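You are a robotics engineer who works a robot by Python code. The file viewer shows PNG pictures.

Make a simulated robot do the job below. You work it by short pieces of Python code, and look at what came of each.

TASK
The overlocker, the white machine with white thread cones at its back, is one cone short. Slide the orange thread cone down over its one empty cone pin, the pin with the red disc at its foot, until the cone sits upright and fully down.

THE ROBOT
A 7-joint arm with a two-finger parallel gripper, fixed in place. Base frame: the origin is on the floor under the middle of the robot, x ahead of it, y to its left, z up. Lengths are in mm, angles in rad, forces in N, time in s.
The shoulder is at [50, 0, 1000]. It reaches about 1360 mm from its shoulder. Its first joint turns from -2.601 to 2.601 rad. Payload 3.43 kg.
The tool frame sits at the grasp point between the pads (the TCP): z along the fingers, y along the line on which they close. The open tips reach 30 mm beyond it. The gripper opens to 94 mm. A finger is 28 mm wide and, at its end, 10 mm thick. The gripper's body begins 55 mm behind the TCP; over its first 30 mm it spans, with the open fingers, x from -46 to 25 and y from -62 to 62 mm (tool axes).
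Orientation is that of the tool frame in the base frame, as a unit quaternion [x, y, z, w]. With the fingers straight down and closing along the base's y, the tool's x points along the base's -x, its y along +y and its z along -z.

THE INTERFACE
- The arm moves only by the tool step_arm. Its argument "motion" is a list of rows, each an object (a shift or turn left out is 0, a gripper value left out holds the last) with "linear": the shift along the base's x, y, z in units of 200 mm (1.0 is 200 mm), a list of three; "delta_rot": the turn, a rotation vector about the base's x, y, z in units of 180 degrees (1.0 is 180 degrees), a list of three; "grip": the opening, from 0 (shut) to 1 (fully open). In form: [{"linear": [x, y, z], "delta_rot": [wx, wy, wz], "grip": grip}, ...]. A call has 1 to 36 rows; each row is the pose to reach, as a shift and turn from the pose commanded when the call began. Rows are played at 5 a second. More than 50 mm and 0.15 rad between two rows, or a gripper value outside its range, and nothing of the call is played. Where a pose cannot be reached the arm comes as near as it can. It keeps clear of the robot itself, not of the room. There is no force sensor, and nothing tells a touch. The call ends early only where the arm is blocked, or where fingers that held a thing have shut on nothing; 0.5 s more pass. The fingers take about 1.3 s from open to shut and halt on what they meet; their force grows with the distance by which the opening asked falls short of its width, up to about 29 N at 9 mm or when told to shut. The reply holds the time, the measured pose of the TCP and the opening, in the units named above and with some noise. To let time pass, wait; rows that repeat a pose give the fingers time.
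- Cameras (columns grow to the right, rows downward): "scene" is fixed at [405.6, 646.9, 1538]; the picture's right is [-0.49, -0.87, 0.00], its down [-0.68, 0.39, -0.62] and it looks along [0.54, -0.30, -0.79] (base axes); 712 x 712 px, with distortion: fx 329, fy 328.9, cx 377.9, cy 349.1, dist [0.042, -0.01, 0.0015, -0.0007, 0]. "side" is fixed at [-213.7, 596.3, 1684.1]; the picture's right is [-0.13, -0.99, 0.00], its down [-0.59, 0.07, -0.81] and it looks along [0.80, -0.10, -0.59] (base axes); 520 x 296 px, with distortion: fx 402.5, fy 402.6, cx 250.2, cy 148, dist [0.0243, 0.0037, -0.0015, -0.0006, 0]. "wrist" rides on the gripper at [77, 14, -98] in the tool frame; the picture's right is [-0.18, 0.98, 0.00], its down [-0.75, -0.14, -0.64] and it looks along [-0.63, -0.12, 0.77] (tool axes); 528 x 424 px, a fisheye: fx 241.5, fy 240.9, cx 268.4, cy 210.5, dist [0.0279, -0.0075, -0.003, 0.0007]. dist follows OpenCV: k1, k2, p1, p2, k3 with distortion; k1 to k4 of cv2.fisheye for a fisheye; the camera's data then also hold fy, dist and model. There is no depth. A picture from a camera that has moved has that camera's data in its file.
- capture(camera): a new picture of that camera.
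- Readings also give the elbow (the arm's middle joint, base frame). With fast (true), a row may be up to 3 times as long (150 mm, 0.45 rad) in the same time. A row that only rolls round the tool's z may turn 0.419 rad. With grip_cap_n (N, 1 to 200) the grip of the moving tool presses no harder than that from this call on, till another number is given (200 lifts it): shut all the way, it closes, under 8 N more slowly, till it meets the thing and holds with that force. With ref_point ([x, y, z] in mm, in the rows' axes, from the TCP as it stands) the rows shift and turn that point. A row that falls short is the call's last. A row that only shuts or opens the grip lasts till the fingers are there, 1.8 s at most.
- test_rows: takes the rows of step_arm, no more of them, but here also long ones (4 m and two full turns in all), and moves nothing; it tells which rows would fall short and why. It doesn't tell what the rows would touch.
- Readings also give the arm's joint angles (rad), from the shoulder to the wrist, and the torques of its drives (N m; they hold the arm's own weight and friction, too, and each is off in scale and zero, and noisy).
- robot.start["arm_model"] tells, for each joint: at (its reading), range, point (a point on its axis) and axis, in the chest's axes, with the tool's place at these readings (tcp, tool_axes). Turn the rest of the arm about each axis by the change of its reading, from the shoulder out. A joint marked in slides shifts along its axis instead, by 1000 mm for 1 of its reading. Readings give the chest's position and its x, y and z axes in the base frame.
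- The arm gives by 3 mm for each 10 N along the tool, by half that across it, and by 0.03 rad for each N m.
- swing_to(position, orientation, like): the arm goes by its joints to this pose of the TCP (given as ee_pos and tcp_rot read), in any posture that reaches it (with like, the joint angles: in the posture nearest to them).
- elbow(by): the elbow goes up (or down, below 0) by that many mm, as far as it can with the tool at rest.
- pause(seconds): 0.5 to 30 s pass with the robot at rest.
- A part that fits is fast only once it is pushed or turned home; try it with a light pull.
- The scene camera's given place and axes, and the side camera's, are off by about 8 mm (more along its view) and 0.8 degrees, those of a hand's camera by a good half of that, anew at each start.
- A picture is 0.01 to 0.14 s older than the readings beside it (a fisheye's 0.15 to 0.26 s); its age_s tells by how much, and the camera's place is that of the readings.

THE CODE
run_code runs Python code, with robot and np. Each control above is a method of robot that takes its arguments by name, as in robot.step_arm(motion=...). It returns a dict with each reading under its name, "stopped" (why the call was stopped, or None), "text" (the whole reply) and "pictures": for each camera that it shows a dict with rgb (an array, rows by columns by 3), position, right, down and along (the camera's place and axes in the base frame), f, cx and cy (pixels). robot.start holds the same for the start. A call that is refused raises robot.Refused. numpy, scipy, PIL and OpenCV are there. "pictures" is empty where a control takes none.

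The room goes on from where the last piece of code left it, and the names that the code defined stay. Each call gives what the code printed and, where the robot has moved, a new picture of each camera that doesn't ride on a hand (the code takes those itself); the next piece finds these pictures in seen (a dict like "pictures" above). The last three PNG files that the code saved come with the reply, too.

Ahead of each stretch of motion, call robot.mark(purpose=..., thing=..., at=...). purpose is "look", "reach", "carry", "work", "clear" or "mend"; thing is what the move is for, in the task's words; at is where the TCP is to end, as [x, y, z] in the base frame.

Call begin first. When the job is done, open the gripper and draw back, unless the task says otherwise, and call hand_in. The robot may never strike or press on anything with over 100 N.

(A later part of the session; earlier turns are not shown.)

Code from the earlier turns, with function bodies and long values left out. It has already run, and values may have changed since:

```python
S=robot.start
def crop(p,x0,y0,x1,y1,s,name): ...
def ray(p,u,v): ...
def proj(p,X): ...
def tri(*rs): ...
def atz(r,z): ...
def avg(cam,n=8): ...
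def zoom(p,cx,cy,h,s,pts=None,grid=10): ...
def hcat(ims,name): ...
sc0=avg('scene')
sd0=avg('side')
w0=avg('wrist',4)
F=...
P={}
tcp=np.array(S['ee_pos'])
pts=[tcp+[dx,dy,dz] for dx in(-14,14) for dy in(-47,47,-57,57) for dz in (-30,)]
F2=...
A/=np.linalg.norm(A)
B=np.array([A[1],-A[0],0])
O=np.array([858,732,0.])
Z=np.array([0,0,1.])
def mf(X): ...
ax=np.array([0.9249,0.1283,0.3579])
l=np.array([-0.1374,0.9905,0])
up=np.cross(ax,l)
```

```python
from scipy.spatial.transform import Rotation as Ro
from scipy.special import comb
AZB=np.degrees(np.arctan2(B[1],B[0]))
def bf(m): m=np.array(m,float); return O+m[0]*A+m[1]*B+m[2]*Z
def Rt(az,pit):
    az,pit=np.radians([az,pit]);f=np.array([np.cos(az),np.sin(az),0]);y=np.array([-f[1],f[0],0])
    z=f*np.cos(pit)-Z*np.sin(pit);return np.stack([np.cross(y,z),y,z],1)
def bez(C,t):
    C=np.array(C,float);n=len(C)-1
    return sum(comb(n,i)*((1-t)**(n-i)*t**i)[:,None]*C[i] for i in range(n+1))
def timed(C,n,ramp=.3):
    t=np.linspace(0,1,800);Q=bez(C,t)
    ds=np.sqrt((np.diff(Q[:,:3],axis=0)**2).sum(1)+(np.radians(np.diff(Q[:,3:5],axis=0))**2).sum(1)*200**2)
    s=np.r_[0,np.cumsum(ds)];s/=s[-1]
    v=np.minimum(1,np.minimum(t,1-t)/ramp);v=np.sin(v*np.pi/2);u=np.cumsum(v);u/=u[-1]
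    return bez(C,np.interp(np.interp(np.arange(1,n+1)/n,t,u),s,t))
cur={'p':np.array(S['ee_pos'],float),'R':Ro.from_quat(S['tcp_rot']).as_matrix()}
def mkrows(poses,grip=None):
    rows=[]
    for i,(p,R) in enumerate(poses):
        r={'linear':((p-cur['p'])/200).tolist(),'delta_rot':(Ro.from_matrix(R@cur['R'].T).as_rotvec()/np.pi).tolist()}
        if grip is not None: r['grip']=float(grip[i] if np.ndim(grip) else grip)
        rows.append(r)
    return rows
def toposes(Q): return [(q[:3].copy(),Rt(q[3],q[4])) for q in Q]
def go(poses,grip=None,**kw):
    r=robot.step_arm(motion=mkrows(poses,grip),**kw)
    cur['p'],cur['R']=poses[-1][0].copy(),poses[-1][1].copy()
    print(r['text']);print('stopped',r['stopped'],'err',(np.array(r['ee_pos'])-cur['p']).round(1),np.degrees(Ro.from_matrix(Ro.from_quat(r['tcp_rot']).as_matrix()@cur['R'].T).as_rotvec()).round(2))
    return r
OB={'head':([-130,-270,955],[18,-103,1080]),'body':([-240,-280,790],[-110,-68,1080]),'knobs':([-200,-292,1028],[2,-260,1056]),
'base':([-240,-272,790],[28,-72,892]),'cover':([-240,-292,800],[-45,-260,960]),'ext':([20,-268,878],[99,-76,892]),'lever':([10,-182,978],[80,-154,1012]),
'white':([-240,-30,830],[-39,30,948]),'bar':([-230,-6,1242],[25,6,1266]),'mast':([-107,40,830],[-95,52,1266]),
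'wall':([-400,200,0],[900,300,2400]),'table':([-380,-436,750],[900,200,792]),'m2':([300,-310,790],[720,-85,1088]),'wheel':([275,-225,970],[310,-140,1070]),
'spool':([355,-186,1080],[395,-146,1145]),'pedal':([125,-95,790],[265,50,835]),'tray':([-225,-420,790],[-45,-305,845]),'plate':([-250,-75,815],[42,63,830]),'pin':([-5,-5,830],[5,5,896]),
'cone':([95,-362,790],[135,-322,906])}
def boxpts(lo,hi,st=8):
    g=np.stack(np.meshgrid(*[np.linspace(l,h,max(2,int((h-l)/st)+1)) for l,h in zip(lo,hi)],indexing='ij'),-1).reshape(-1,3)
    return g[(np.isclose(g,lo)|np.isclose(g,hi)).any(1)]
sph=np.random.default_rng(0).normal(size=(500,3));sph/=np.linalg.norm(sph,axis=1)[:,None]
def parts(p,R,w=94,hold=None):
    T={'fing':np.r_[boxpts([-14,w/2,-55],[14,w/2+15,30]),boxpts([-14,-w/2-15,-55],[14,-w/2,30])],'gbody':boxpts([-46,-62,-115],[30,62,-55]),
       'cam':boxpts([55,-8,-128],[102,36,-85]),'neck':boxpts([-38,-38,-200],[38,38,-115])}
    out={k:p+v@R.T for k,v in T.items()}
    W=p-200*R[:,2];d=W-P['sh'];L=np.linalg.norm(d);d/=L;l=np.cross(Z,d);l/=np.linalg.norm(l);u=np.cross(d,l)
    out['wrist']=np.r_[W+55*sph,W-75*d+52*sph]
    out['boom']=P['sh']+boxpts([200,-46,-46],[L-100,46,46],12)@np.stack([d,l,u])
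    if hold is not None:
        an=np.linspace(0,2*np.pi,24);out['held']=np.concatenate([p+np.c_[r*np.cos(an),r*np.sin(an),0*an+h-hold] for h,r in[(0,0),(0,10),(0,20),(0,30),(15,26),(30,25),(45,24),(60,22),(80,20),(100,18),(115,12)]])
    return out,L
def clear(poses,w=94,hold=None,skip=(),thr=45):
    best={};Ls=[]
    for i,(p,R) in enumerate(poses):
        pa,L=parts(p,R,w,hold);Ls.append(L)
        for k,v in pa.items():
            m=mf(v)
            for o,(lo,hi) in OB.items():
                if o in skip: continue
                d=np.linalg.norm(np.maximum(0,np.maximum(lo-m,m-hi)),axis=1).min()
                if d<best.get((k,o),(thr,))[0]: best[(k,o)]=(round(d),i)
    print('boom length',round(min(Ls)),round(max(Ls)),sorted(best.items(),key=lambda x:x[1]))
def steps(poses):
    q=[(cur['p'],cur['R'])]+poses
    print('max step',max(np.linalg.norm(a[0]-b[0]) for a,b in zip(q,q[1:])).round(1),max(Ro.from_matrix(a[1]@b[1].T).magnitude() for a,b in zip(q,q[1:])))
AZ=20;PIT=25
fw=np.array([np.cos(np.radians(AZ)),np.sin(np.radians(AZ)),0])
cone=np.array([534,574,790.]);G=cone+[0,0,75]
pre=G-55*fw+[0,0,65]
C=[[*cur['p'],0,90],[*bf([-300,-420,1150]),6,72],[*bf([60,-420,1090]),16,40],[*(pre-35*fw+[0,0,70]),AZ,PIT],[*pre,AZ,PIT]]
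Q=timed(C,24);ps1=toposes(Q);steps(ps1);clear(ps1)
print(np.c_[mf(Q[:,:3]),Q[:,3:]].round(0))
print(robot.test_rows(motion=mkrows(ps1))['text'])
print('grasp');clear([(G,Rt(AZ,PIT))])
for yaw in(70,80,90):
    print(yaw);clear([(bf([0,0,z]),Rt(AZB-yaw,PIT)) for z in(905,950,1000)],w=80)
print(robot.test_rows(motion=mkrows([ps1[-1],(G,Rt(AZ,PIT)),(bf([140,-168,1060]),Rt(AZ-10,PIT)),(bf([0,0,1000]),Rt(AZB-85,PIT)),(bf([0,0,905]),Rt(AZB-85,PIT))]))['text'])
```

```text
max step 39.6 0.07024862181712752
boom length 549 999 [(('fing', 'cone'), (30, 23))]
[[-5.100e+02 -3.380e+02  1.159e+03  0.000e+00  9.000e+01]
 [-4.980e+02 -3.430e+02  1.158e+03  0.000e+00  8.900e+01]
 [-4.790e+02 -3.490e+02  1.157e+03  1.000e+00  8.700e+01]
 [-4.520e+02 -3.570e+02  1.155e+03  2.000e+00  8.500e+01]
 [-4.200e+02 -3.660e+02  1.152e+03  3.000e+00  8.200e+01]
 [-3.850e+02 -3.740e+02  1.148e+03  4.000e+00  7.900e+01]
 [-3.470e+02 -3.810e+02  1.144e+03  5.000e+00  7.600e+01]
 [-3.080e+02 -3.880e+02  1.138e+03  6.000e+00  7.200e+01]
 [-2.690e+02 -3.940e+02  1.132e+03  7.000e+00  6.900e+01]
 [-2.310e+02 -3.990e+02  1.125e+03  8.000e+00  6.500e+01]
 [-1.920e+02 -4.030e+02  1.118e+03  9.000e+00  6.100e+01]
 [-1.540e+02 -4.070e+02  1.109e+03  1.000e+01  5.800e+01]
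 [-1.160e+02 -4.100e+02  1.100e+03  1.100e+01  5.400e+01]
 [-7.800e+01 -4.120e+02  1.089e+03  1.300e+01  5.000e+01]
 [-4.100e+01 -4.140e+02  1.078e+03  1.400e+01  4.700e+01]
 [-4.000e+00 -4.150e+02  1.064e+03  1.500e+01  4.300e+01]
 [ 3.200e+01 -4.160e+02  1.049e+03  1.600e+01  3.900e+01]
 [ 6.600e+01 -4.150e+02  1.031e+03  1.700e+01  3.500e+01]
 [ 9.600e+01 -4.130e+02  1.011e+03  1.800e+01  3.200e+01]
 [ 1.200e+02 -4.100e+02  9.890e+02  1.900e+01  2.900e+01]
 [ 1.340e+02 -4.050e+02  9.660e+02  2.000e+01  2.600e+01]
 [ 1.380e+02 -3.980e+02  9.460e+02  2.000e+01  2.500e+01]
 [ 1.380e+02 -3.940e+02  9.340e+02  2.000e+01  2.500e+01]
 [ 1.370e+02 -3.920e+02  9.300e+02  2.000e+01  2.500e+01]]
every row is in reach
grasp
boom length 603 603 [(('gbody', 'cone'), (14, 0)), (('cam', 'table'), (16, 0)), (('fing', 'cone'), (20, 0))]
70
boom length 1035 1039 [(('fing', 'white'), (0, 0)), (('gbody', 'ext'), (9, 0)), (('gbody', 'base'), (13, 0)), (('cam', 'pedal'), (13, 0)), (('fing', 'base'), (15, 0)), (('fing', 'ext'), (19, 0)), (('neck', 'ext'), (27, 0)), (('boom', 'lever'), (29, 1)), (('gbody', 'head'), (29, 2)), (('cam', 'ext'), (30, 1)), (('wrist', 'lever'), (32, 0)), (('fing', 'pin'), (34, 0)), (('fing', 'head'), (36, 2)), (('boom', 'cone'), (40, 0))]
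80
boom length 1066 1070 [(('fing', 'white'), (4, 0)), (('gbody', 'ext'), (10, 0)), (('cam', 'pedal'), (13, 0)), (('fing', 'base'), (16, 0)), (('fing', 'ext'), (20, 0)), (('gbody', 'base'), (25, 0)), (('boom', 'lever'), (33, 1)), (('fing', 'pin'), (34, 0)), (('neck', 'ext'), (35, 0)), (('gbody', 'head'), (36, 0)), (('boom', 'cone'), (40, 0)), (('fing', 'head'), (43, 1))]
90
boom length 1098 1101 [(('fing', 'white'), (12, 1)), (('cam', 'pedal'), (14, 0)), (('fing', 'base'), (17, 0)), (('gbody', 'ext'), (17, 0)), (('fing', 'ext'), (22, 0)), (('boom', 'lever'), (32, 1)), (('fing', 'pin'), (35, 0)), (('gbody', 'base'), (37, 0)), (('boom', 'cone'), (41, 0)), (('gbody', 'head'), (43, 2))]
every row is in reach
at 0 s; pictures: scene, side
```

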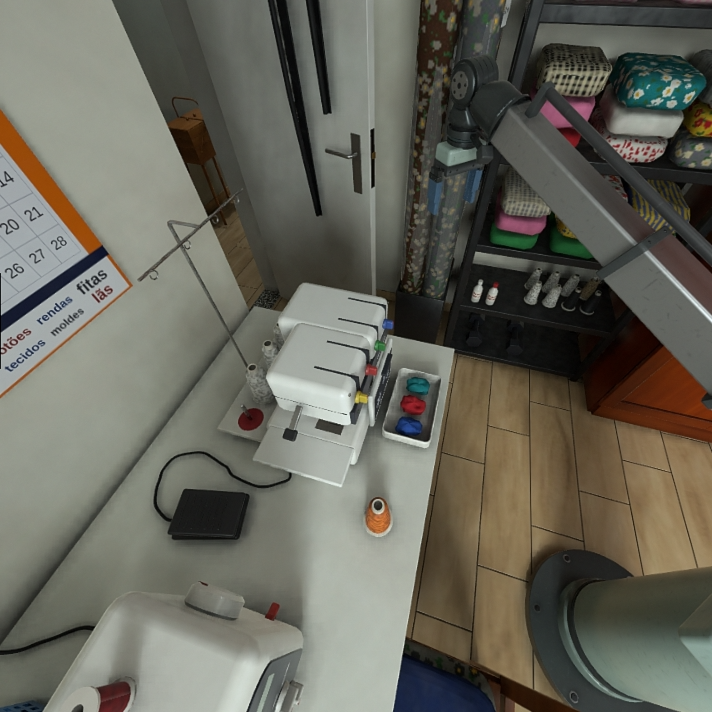

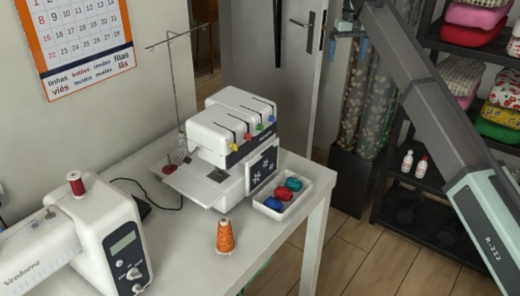

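```python
np.set_printoptions(suppress=True)
G=cone+[0,0,80];pre=G-55*fw+[0,0,62]
C=[[*cur['p'],0,90],[*bf([-300,-420,1150]),6,72],[*bf([60,-420,1080]),16,40],[*(pre-45*fw+[0,0,60]),AZ,PIT],[*pre,AZ,PIT]]
Q=timed(C,24);ps1=toposes(Q);steps(ps1);clear(ps1)
robot.mark(purpose='reach',thing='orange thread cone',at=G.tolist())
r1=go(ps1,1.0)
sc1=avg('scene');sd1=avg('side');w1=avg('wrist')
crop(w1,0,0,528,424,2,'a.png')
hcat([zoom(sc1,410,530,90,4),zoom(sd1,250,236,60,6)],'b.png')
```

```text
max step 39.5 0.06958523206049926
boom length 545 999 [(('fing', 'cone'), (30, 23))]
time_s: 5.2
ee_pos: [483.9, 555.5, 933.4]
tcp_rot: [-0.146, 0.83, 0.093, 0.529]
width: 94.0
joint angles: [-1.079, 1.602, 0.009, 0.051, -0.937, -0.848, 1.094]
joint torques: [-0.96, 18.85, 1.48, -1.65, -0.85, 0.99, 0.42]
elbow: [268.2, 405.9, 1014.6]
joints allow a turn about the tool's z of: [1.92, -4.014]
chest position: [1.7, -0.1, 999.6]
chest axes: [[1.0, 0.0, 0.0], [0.0, 1.0, 0.0], [0.0, 0.0, 1.0]]
stopped None err [1.6 0.3 1.4] [ 0.   -0.02 -0.05]
at 5 s; pictures: scene, side, a.png, b.png
```

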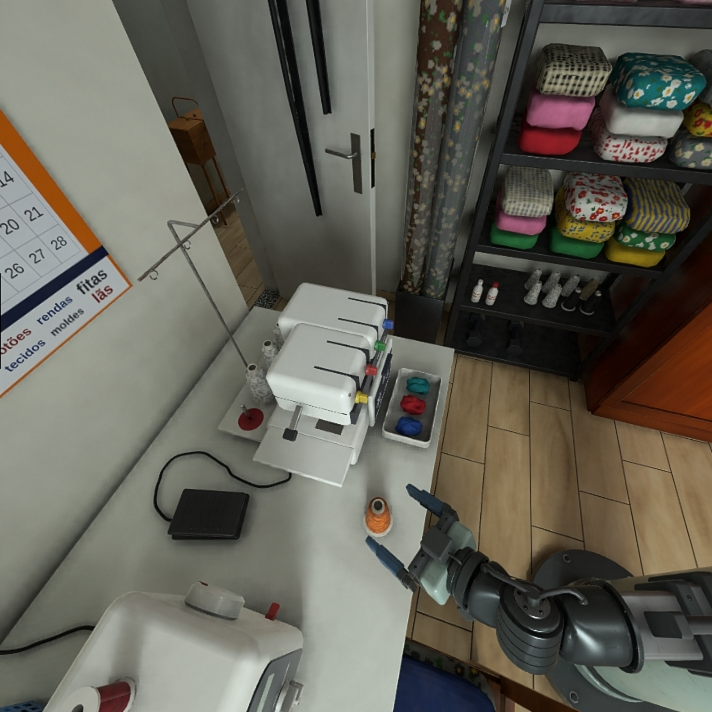

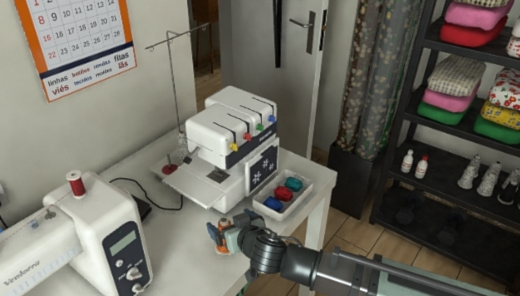

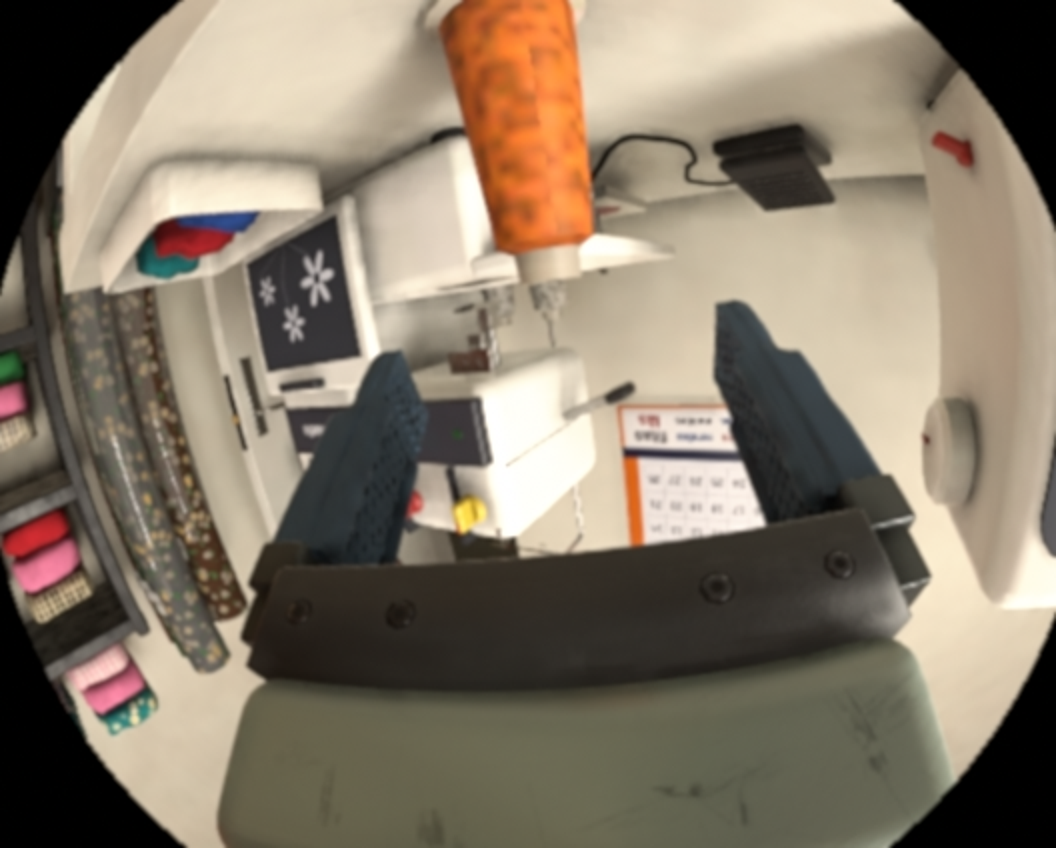

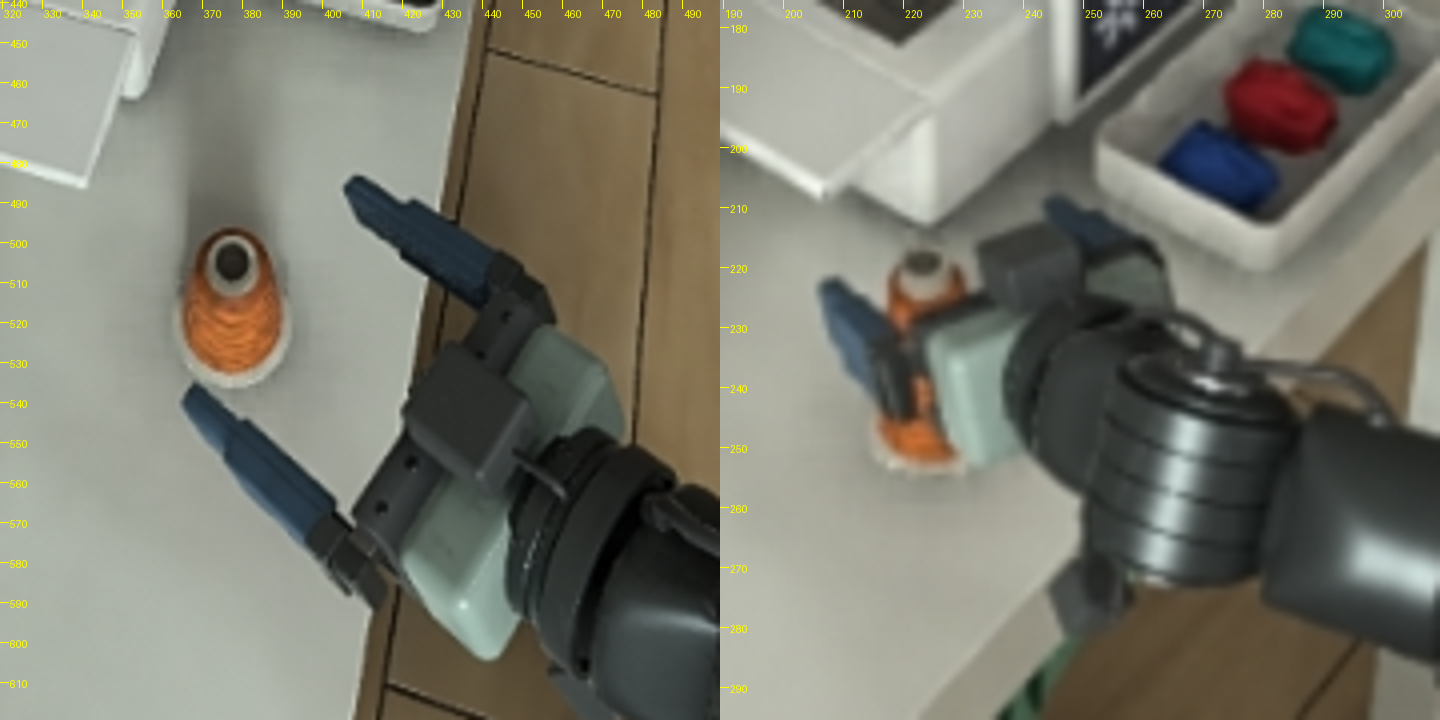

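```python
print({a:b for a,b in w1.items() if a!='rgb'})
pp=proj(w1,np.array([P[k] for k in P if k not in('sh',)]))
zoom(w1,270,85,90,6,pp).save('a.png')
zoom(w1,265,215,75,7,pp).save('b.png')
R1=Ro.from_quat(r1['tcp_rot']).as_matrix();p1=np.array(r1['ee_pos'])
tp=np.array([[x,y,30] for x in(-14,0,14) for y in(-47,47,-57,57)])
hcat([zoom(sc1,390,515,40,10,proj(sc1,p1+tp@R1.T)),zoom(sd1,228,220,30,12,proj(sd1,p1+tp@R1.T))],'c.png')
```

```text
{'position': array([365.7, 526.4, 903.6]), 'right': array([-0.2636,  0.9501,  0.1668]), 'down': array([-0.2   , -0.2229,  0.9541]), 'along': array([0.9437, 0.2181, 0.2488]), 'f': 241.5, 'cx': 268.4, 'cy': 210.5, 'fy': 240.9, 'dist': array([ 0.0279, -0.0075, -0.003 ,  0.0007]), 'model': 'fisheye', 'age_s': 0.222}
at 5 s; pictures: a.png, b.png, c.png
```

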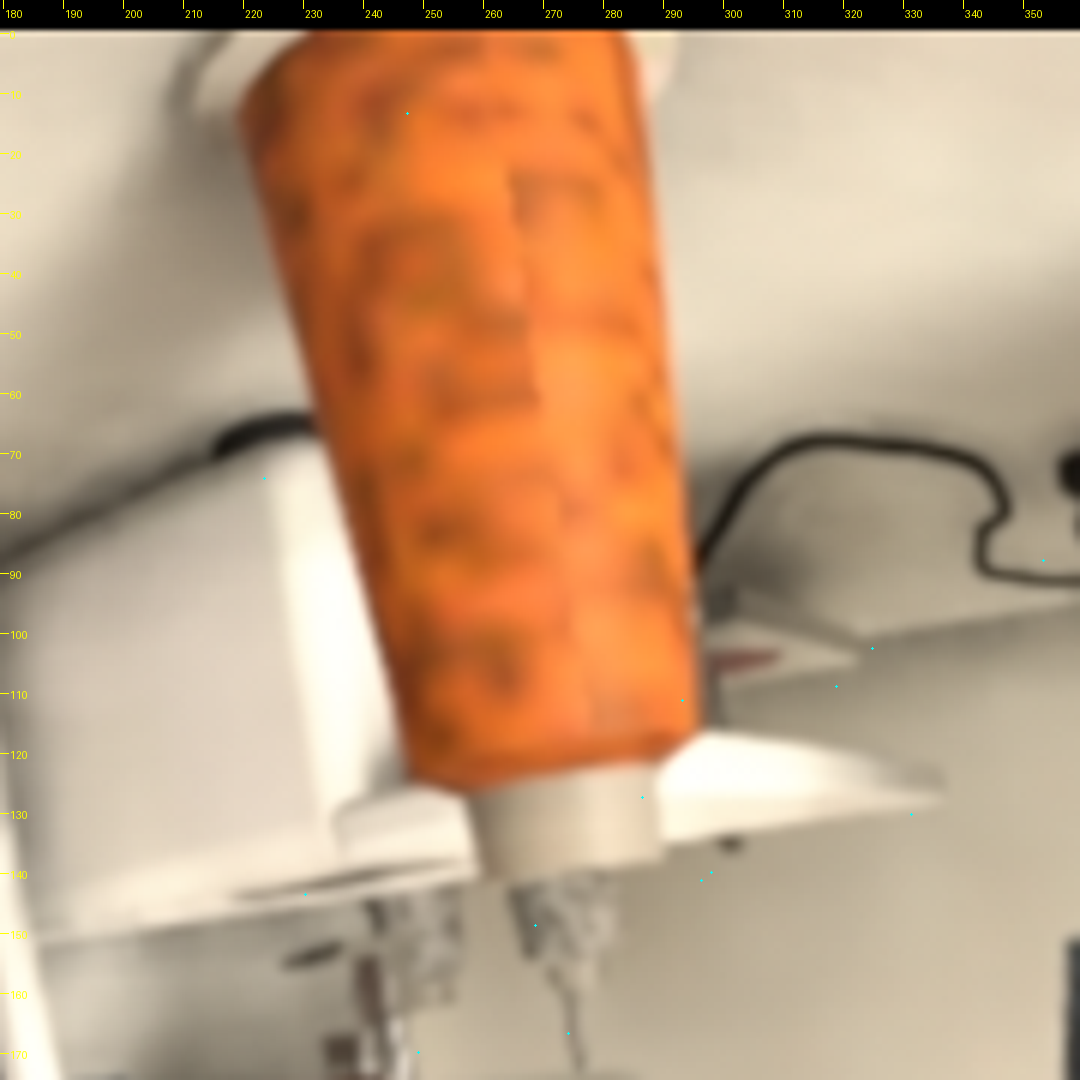

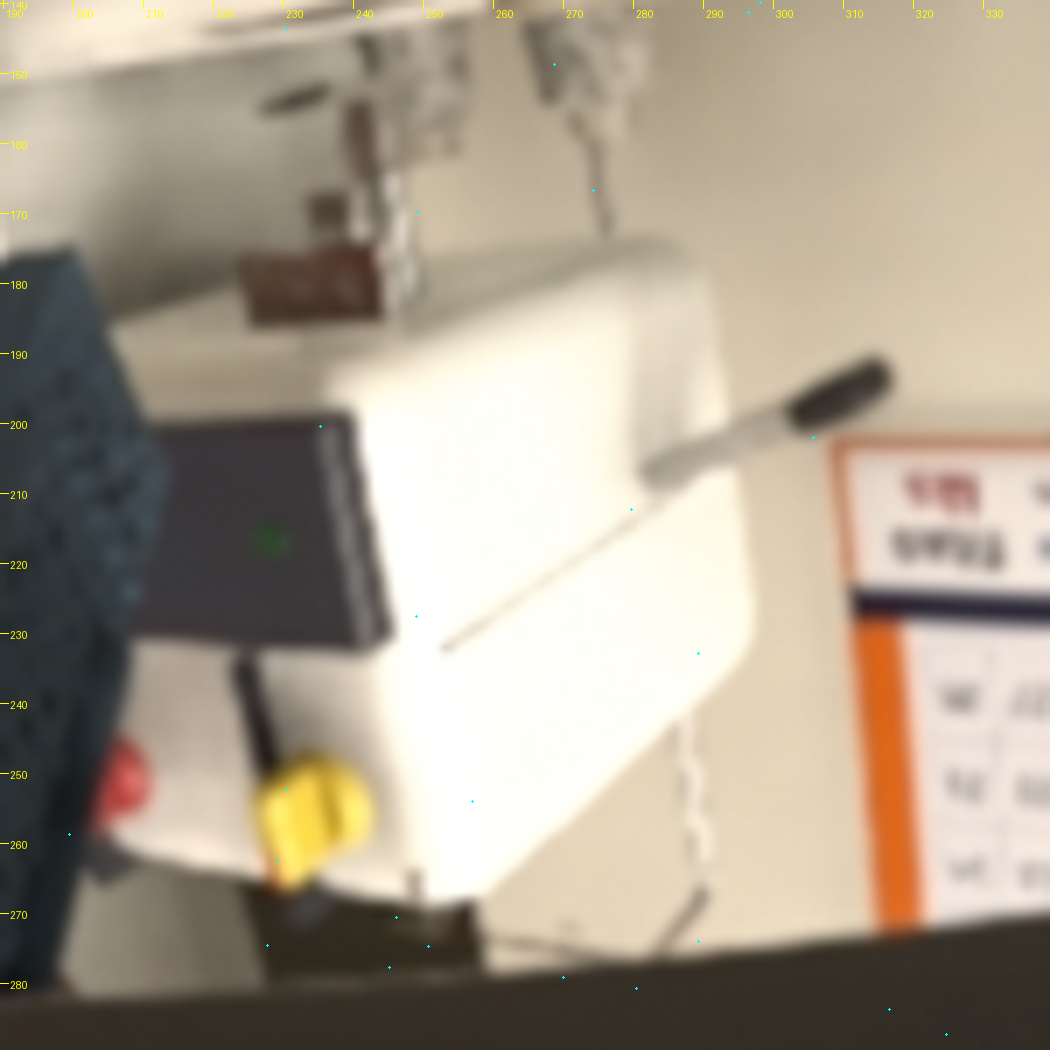

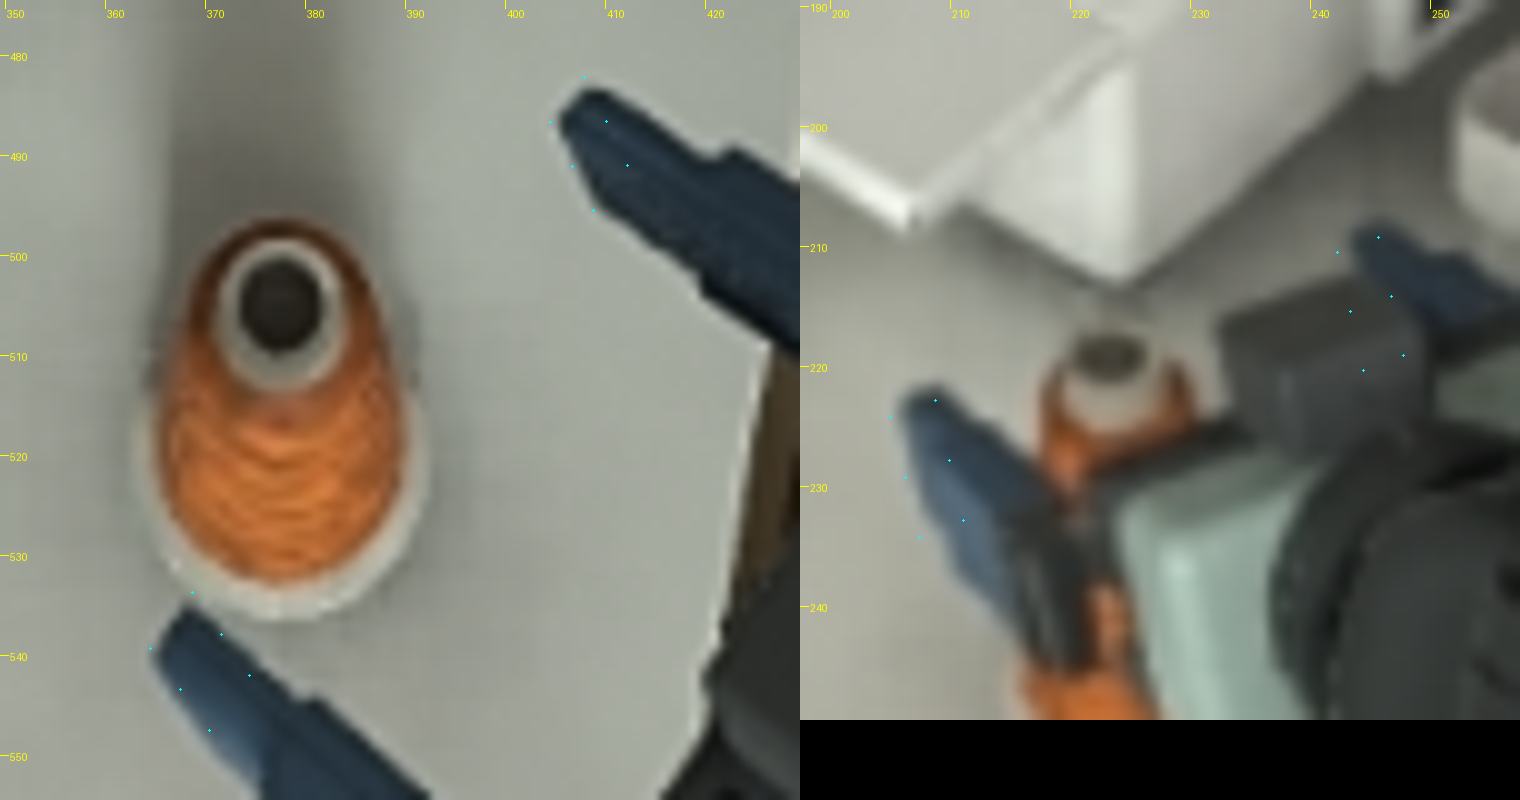

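```python
def blob(p,u,v,r,dark=True):
    g=p['rgb'].astype(float).mean(2)
    for _ in range(4):
        yy,xx=np.mgrid[0:g.shape[0],0:g.shape[1]];d=np.hypot(xx-u,yy-v)
        bg=np.median(g[(d>r)&(d<r+1.5)]);w=np.clip((bg-g) if dark else (g-bg),0,None)*(d<=r);w=np.clip(w-.3*w.max(),0,None)
        u,v=(w*xx).sum()/w.sum(),(w*yy).sum()/w.sum()
    return round(u,2),round(v,2)
sw=[blob(w0,*q,10) for q in[(150,305.5),(200,306.5),(358.5,293.5),(419.5,282)]]
s0=[blob(sc0,*q,1.8) for q in[(449.7,171.3),(456.5,169.3),(473,164.5)]]
s1=[blob(sc1,*q,2.5) for q in[(445.8,518),(422,555),(414.7,566.2)]]
print(sw,s0,s1,blob(sc0,377.5,504.8,5.2),blob(sd0,223.3,219.2,3.5))
R0=Ro.from_quat(S['tcp_rot']).as_matrix();p0=np.array(S['ee_pos'])
for q in sw:
    o,d=ray(w0,*q);o=R0.T@(o-p0);d=R0.T@d;print((o+d*(25-o[0])/d[0]).round(1))
hcat([zoom(w1,195,195,30,10),zoom(w1,372,172,30,10)],'a.png')
hcat([zoom(sc0,115,270,30,10),zoom(sd0,125,55,20,15),zoom(w1,320,215,20,15)],'b.png')
hcat([zoom(sc0,240,600,45,7),zoom(w1,470,150,90,4)],'c.png')
```

```text
[(np.float64(148.9), np.float64(305.68)), (np.float64(199.1), np.float64(306.47)), (np.float64(357.44), np.float64(293.86)), (np.float64(419.04), np.float64(282.67))] [(np.float64(449.87), np.float64(171.48)), (np.float64(456.7), np.float64(169.1)), (np.float64(472.89), np.float64(164.35))] [(np.float64(445.88), np.float64(518.61)), (np.float64(422.16), np.float64(554.93)), (np.float64(414.82), np.float64(566.34))] (np.float64(377.61), np.float64(505.32)) (np.float64(222.93), np.float64(219.23))
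[ 25.  -30.5 -69.7]
[ 25.  -14.2 -69.9]
[ 25.   25.4 -70.7]
[ 25.   41.6 -71.2]
at 5 s; pictures: a.png, b.png, c.png
```

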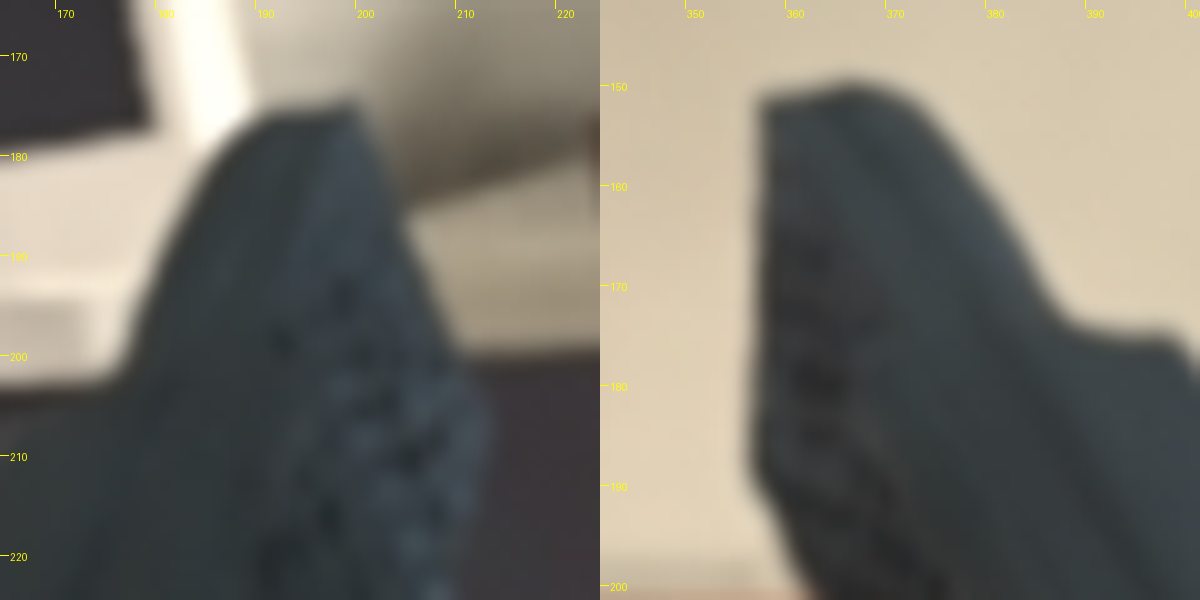

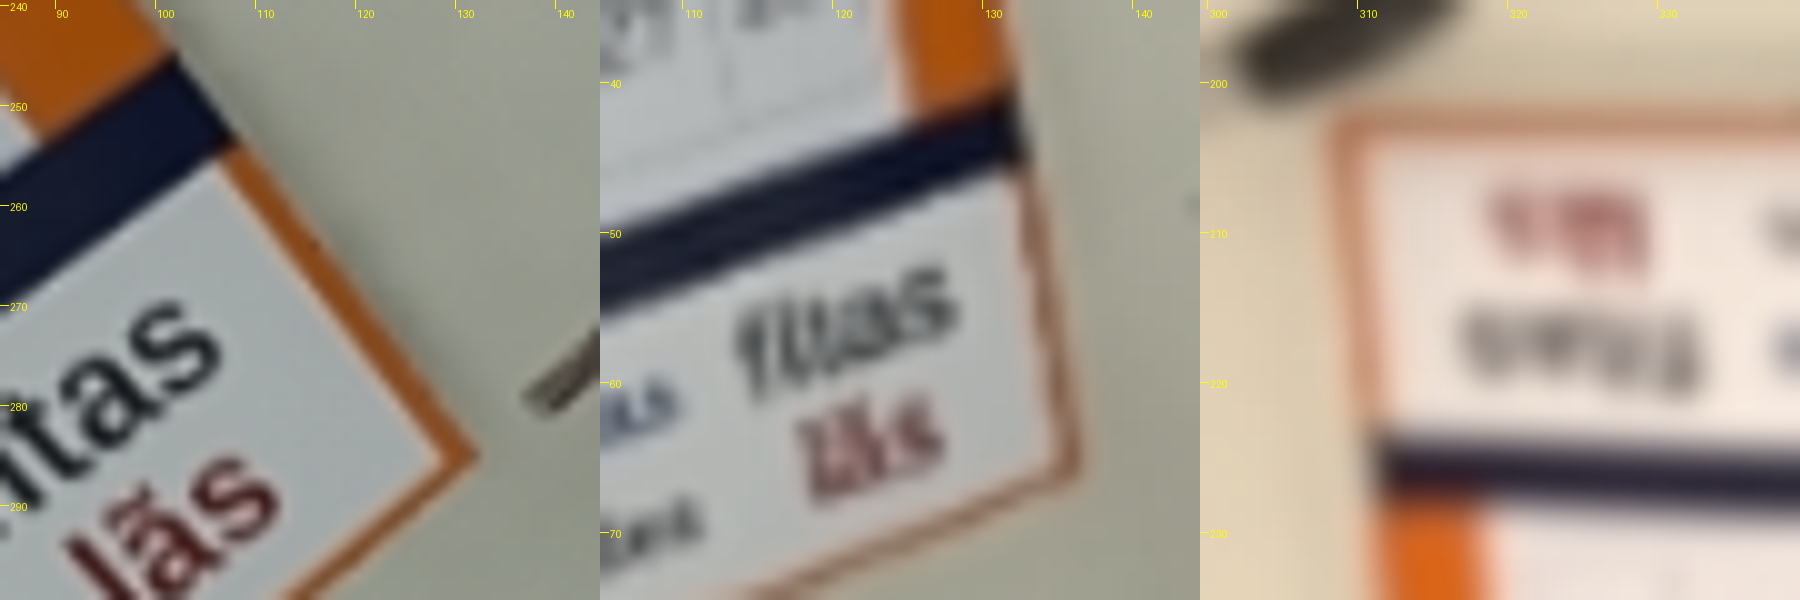

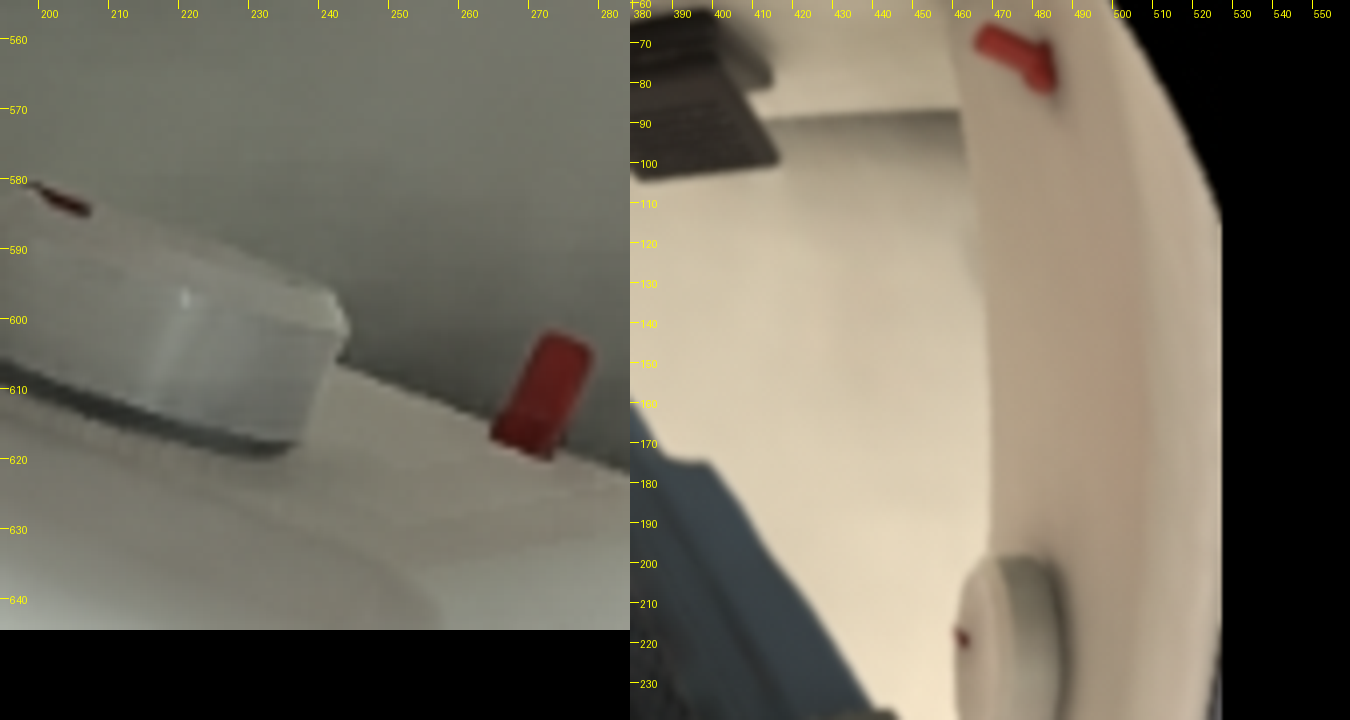

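```python
from scipy.optimize import least_squares
V={'sc':sc0,'sd':sd0,'w0':w0,'w1':w1};TP={'0':(p0,R0),'1':(p1,R1)}
obs=[]
for k,(a,b) in {**F,**F2}.items():
    if k in('cone_top','pin_top','pin_base','bar_near','mast_top','bar_mid','ring1','ring3','white1','plate_corner','ext_c1','ext_c2','yellow','red','green','blue','lever','slot1_back','slot2_back','screw','spool'):
        obs+=[(k,'sc',a,.5),(k,'sd',b,.5)]
obs+=[('cone_top','w1',(274.3,139.7),.7),('pin_top','w1',(301.2,136),.7),('plate_corner','w1',(323,104.3),1),('ext_c1','w1',(337.5,127.5),1),('lever','w1',(309.5,195.8),1),('yellow','w1',(233,257),1.5),
('screw','w1',(248.8,265.8),.7),('mast_top','w1',(290,267),.8),('white1','w1',(275.5,159.8),1.5),
('cal1','sc',(130.6,285),.5),('cal1','sd',(135.7,65.7),.5),('cal1','w1',(309.2,202.8),.5),('cal2','sc',(88.8,254),.5),('cal2','sd',(125.2,43),.5),('cal2','w1',(318.6,228.2),.5),
('mark','sc',(203.5,583.2),1),('mark','w1',(462.3,218.7),1),('sw','sc',(275.5,603.5),1),('sw','w1',(467.5,68.5),1.5)]
def cam(v,x):
    p=dict(V[v])
    if v[0]=='w': c=x[12:18];R=TP[v[1:]][1];dp=R@c[:3];dr=R@c[3:]
    else: c=x[0:6] if v[:2]=='sc' else x[6:12];dp=c[:3];dr=c[3:]
    M=Ro.from_rotvec(np.radians(dr)).as_matrix()
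    p['position']=p['position']+dp
    for k in('right','down','along'):p[k]=M@p[k]
    return p
# tool points: g=(sx,y1,y2,sz,tipx,tipz)
def scw(side,i): return lambda g:np.array([side*g[0],[-g[2],-g[1],g[1],g[2]][i],g[3]])
def tip(sx,sy): return lambda g:np.array([sx*g[4],sy*47,g[5]])
tob=[(scw(1,i),'w1','1',sw[i],.5) for i in range(4)]+[(scw(1,i),'sc','0',q,.3) for i,q in zip((3,2,1),s0)]+[(scw(-1,i),'sc','1',q,.3) for i,q in zip((0,2,3),s1)]
tob+=[(tip(1,-1),'w1','1',(200.3,174.5),1),(tip(1,1),'w1','1',(357,151),1),(tip(-1,-1),'w1','1',(213,204.5),2),(tip(-1,1),'w1','1',(356.2,186),2.5),
(tip(-1,-1),'sc','1',(405.2,486.5),.7),(tip(-1,1),'sc','1',(368.3,535),.7),(tip(-1,1),'sd','1',(209.2,221.3),.8),(tip(-1,-1),'sd','1',(243,209),.8),
(lambda g:np.array([g[4],51,g[5]]),'sd','0',(330.7,62.3),.8),(lambda g:np.array([g[4],-51,g[5]]),'sd','0',(361.5,60.3),.8)]
def BA(extra=None):
    names=sorted({o[0] for o in obs})
    X0=[tri(*[ray(V[v],*uv) for k,v,uv,s in obs if k==n])[0] for n in names]
    g0=np.array([25,20,36,-70,12,30.])
    def res(x):
        cs={v:cam(v,x) for v in V};g=x[18:24];X=dict(zip(names,x[24:].reshape(-1,3)))
        r=[x[0:3]/6,x[3:6]/.5,x[6:9]/6,x[9:12]/.5,x[12:15]/3.5,x[15:18]/.3,(g-g0)/[1,3,3,3,2,1]]
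        for k,v,uv,s in obs:r.append((proj(cs[v],X[k])[0]-uv)/s)
        for f,v,t,uv,s in tob:r.append((proj(cs[v],TP[t][0]+TP[t][1]@f(g))[0]-uv)/s)
        r.append((X['pin_top']-X['pin_base'])[:2]/.2)
        r.append([(X['yellow'][2]-X['blue'][2])/1.5,(X['ext_c1'][2]-X['ext_c2'][2])/1])
        if extra:r.append(extra(cs,X))
        return np.concatenate(r)
    s=least_squares(res,np.r_[np.zeros(18),g0,np.ravel(X0)],loss='soft_l1',f_scale=1.5)
    x=s.x;X=dict(zip(names,x[24:].reshape(-1,3)));print('cost',s.cost,len(s.fun));print(x[:24].reshape(4,6).round(2))
    for k,v,uv,sg in obs:
        e=proj(cam(v,x),X[k])[0]-uv
        if np.abs(e).max()>2*sg:print('out',k,v,e.round(1))
    print([(v,t,(proj(cam(v,x),TP[t][0]+TP[t][1]@f(x[18:24]))[0]-uv).round(1).tolist()) for f,v,t,uv,sg in tob])
    return x,X
xb,XB=BA()
for k in XB:print(k,XB[k].round(1),mf(XB[k]).round(1))
# cone silhouette in the wrist picture
def edges(p,rows,u0,u1):
    im=p['rgb'].astype(float);s=(im[...,0]-im[...,2])/(im[...,0]+im[...,2]+10);out=[]
    for v in rows:
        i=np.where(s[v,u0:u1]>.3)[0]+u0
        if len(i)<10:continue
        b=im[v,:,2];e=[]
        for j,sg in((i[0],-1),(i[-1],1)):
            ii=j+sg*np.arange(-3,5);t=(b[ii]-b[ii[0]])/(b[ii[-1]]-b[ii[0]]+1e-9);e.append(np.interp(.5,np.maximum.accumulate(t),ii))
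        out.append((v,*e))
    return out
cw=cam('w1',xb);ct=XB['cone_top']
for v,a,b in edges(w1,range(20,118,10),205,305):
    ds=[ray(cw,u,v)[1] for u in(a,b)];o=cw['position'];dd=(ct-o)[:2];rr=[]
    for d in ds:
        h=d[:2]/np.linalg.norm(d[:2]);rr.append((h[0]*dd[1]-h[1]*dd[0],o[2]+d[2]/np.linalg.norm(d[:2])*(h@dd)))
    print(v,np.round(rr,1).tolist())
for q in[(211,11),(291.5,2),(219,13),(248,124),(296.5,116),(258.5,141.5),(290,138)]:
    o,d=ray(cw,*q);h=d[:2]/np.linalg.norm(d[:2]);print(q,round(h[0]*dd[1]-h[1]*dd[0],1),round(o[2]+d[2]/np.linalg.norm(d[:2])*(h@dd),1))
```

```text
cost 19.522548815780674 190
[[  0.21  -1.27  -3.55  -0.01   0.03   0.13]
 [ -1.41   3.22  -1.49  -0.07   0.15  -0.12]
 [  2.08  -4.11   2.78   0.84  -0.24  -0.21]
 [ 24.11  21.33  38.86 -64.69  12.8   29.59]]
[('w1', '1', [-0.2, 0.1]), ('w1', '1', [0.1, 0.4]), ('w1', '1', [0.1, 0.0]), ('w1', '1', [-0.2, -0.6]), ('sc', '0', [-0.1, -0.3]), ('sc', '0', [-0.0, 0.1]), ('sc', '0', [0.0, 0.2]), ('sc', '1', [-0.1, 0.2]), ('sc', '1', [0.1, -0.0]), ('sc', '1', [0.1, -0.0]), ('w1', '1', [1.1, -0.2]), ('w1', '1', [-0.8, 0.4]), ('w1', '1', [1.1, 1.3]), ('w1', '1', [-1.1, 0.8]), ('sc', '1', [-0.7, 0.6]), ('sc', '1', [0.2, -0.7]), ('sd', '1', [-0.1, 0.1]), ('sd', '1', [-0.4, 0.1]), ('sd', '0', [0.7, -0.7]), ('sd', '0', [0.1, -0.5])]
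bar_mid [ 944.   657.3 1249.5] [-113.6    9.  1249.5]
bar_near [ 848.4  748.4 1252.1] [  18.4    4.7 1252.1]
blue [ 794.9  402.3 1034.8] [-191.  -276.1 1034.8]
cal1 [1081.8  819.6 1097.1] [ -94.4  221.  1097.1]
cal2 [1063.9  836.3 1185.2] [ -69.9  220.  1185.2]
cone_top [536.2 572.9 895.5] [ 112.1 -341.   895.5]
ext_c1 [733.8 745.4 880.5] [ 96.6 -79.2 880.5]
ext_c2 [601.6 614.5 880.2] [  95.9 -265.3  880.2]
green [ 752.3  445.3 1036.4] [-130.4 -276.4 1036.4]
lever [695.9 661.3 980.5] [  63.2 -165.2  980.5]
mark [ 541.7  821.1 1016.6] [ 285.3 -163.2 1016.6]
mast_top [ 979.9  694.8 1249.1] [-112.    60.8 1249.1]
pin_base [860.5 732.7 822.2] [ -1.3   2.3 822.2]
pin_top [860.5 732.7 884.9] [ -1.3   2.3 884.9]
plate_corner [877.5 805.2 816.5] [ 38.5  65.2 816.5]
red [ 710.4  487.  1035.3] [ -71.3 -277.  1035.3]
ring1 [ 864.4  733.2 1243.9] [  -3.6    5.4 1243.9]
ring3 [ 961.7  632.3 1246.2] [-143.8    4.1 1246.2]
screw [ 674.5  549.9 1055.4] [  -1.3 -258.5 1055.4]
slot1_back [ 747.6  580.8 1067.4] [ -30.5 -184.7 1067.4]
slot2_back [ 788.5  538.2 1068.7] [ -89.5 -185.3 1068.7]
spool [ 477.3  884.4 1135.3] [ 375.5 -164.7 1135.3]
sw [502.2 785.6 834.1] [ 287.6 -216.3  834.1]
white1 [911.8 682.3 932.4] [-73.2   3.5 932.4]
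yellow [ 668.9  529.5 1034.5] [ -11.9 -276.8 1034.5]
20 [[24.3, 795.7], [-24.5, 805.9]]
30 [[23.3, 805.2], [-23.7, 814.7]]
40 [[22.6, 814.3], [-22.9, 823.2]]
50 [[21.8, 823.1], [-22.1, 831.3]]
60 [[21.1, 831.5], [-21.3, 839.3]]
70 [[20.3, 839.7], [-20.7, 847.0]]
80 [[19.5, 847.8], [-19.0, 854.4]]
90 [[18.9, 855.6], [-22.3, 862.6]]
100 [[18.2, 863.3], [-19.2, 869.5]]
110 [[17.5, 870.9], [-20.5, 877.0]]
(211, 11) 30.5 786.2
(291.5, 2) -30.2 790.6
(219, 13) 24.8 788.8
(248, 124) 16.7 881.3
(296.5, 116) -18.1 881.0
(258.5, 141.5) 11.4 895.0
(290, 138) -11.1 895.9
at 5 s; pictures: none, as the robot has not moved
```

```python
G=np.array([536.2,572.9,864.]);pre=cur['p'].copy()
C=[[*pre,AZ,PIT],[*(G-35*fw+[0,0,18]),AZ,PIT],[*G,AZ,PIT]]
ps=toposes(timed(C,7,.5));ps+=[ps[-1]]
robot.mark(purpose='reach',thing='orange thread cone',at=G.tolist())
r2=go(ps,[1,1,1,.9,.8,.7,.62,0],grip_cap_n=22)
sc2=avg('scene');sd2=avg('side');w2=avg('wrist')
crop(w2,0,0,528,424,2,'a.png')
hcat([zoom(sc2,385,520,45,8),zoom(sd2,230,236,40,9)],'b.png')
print(blob(sc2,377.5,504.8,5.2))
```

```text
time_s: 7.8
ee_pos: [536.9, 573.1, 864.1]
tcp_rot: [-0.146, 0.831, 0.092, 0.53]
width: 48.3
joint angles: [-1.016, 1.485, 0.031, 0.072, -1.002, -0.728, 1.182]
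joint torques: [-0.84, 19.46, -2.45, -4.6, -0.84, 0.87, 0.43]
elbow: [312.4, 425.7, 955.9]
joints allow a turn about the tool's z of: [1.745, -4.189]
chest position: [1.7, -0.1, 999.6]
chest axes: [[1.0, 0.0, 0.0], [0.0, 1.0, 0.0], [0.0, 0.0, 1.0]]
stopped None err [0.7 0.2 0.1] [-0.09 -0.07 -0.14]
(np.float64(377.56), np.float64(505.49))
at 8 s; pictures: scene, side, a.png, b.png
```

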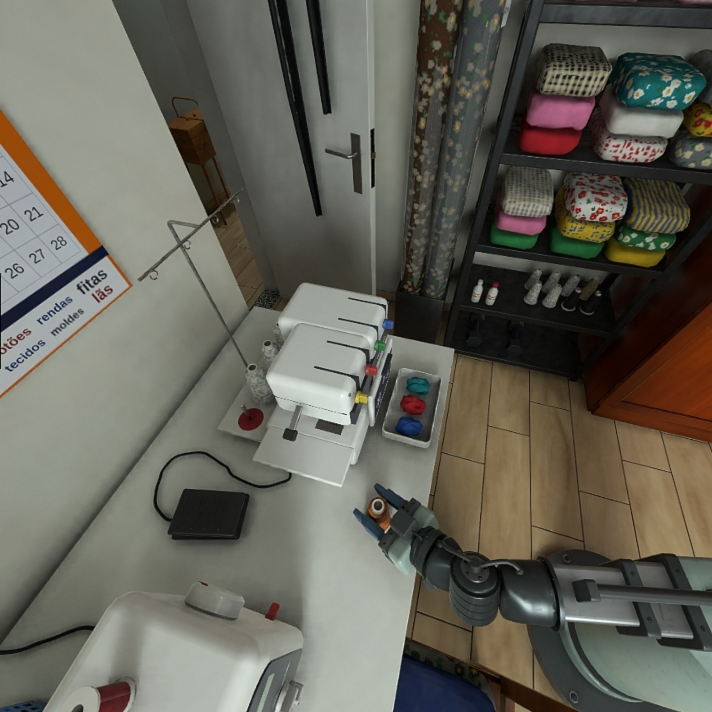

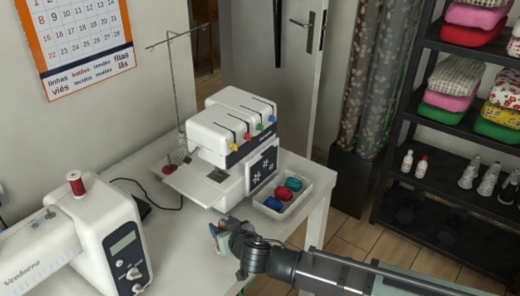

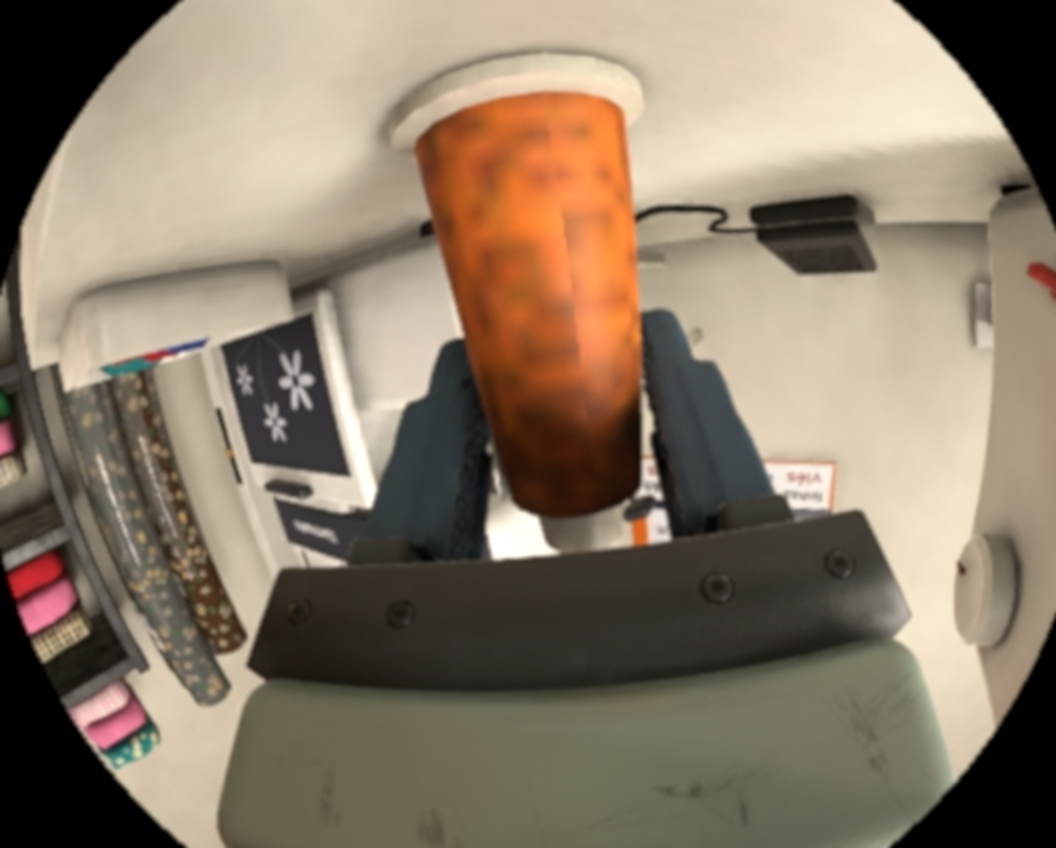

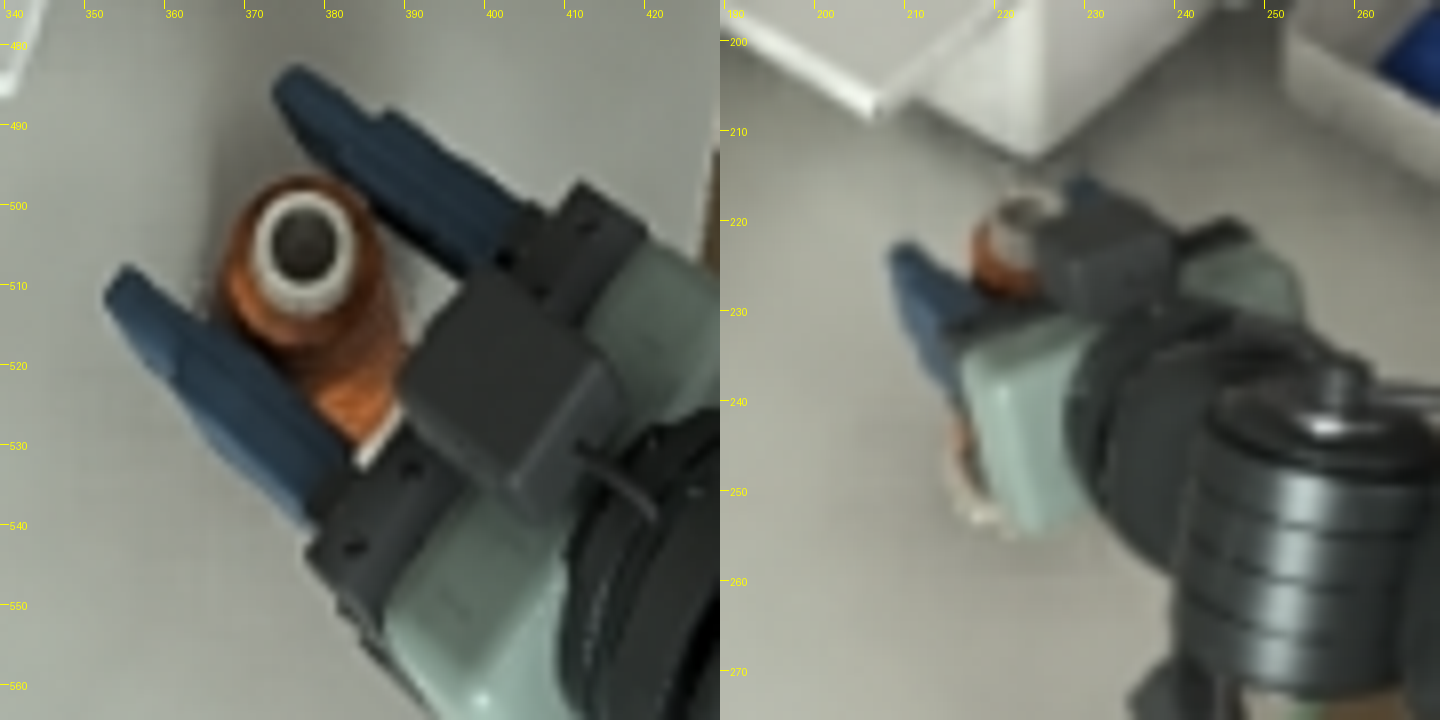

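```python
import time
time.sleep(1.0)
c=robot.capture(camera='wrist');print(c['text'],c.keys())
w2b=avg('wrist');sc2b=avg('scene')
print(np.abs(w2b['rgb'].astype(int)-w2['rgb']).mean())
p2=np.array(r2['ee_pos']);R2=Ro.from_quat(r2['tcp_rot']).as_matrix();TP['2']=(p2,R2);V['w2']=w2b
tp=np.array([[x,y,z] for x in(-13,13) for y in(-24,24) for z in(30,15,0,-15,-30)])
hcat([zoom(w2b,280,190,110,4,proj(cam('w2',xb),p2+tp@R2.T)),zoom(sc2b,385,520,45,8,proj(cam('sc',xb),p2+tp@R2.T))],'a.png')
```

```text
taken dict_keys(['stopped', 'text', 'taken', 'pictures'])
2.734477737278445
at 8 s; pictures: a.png
```

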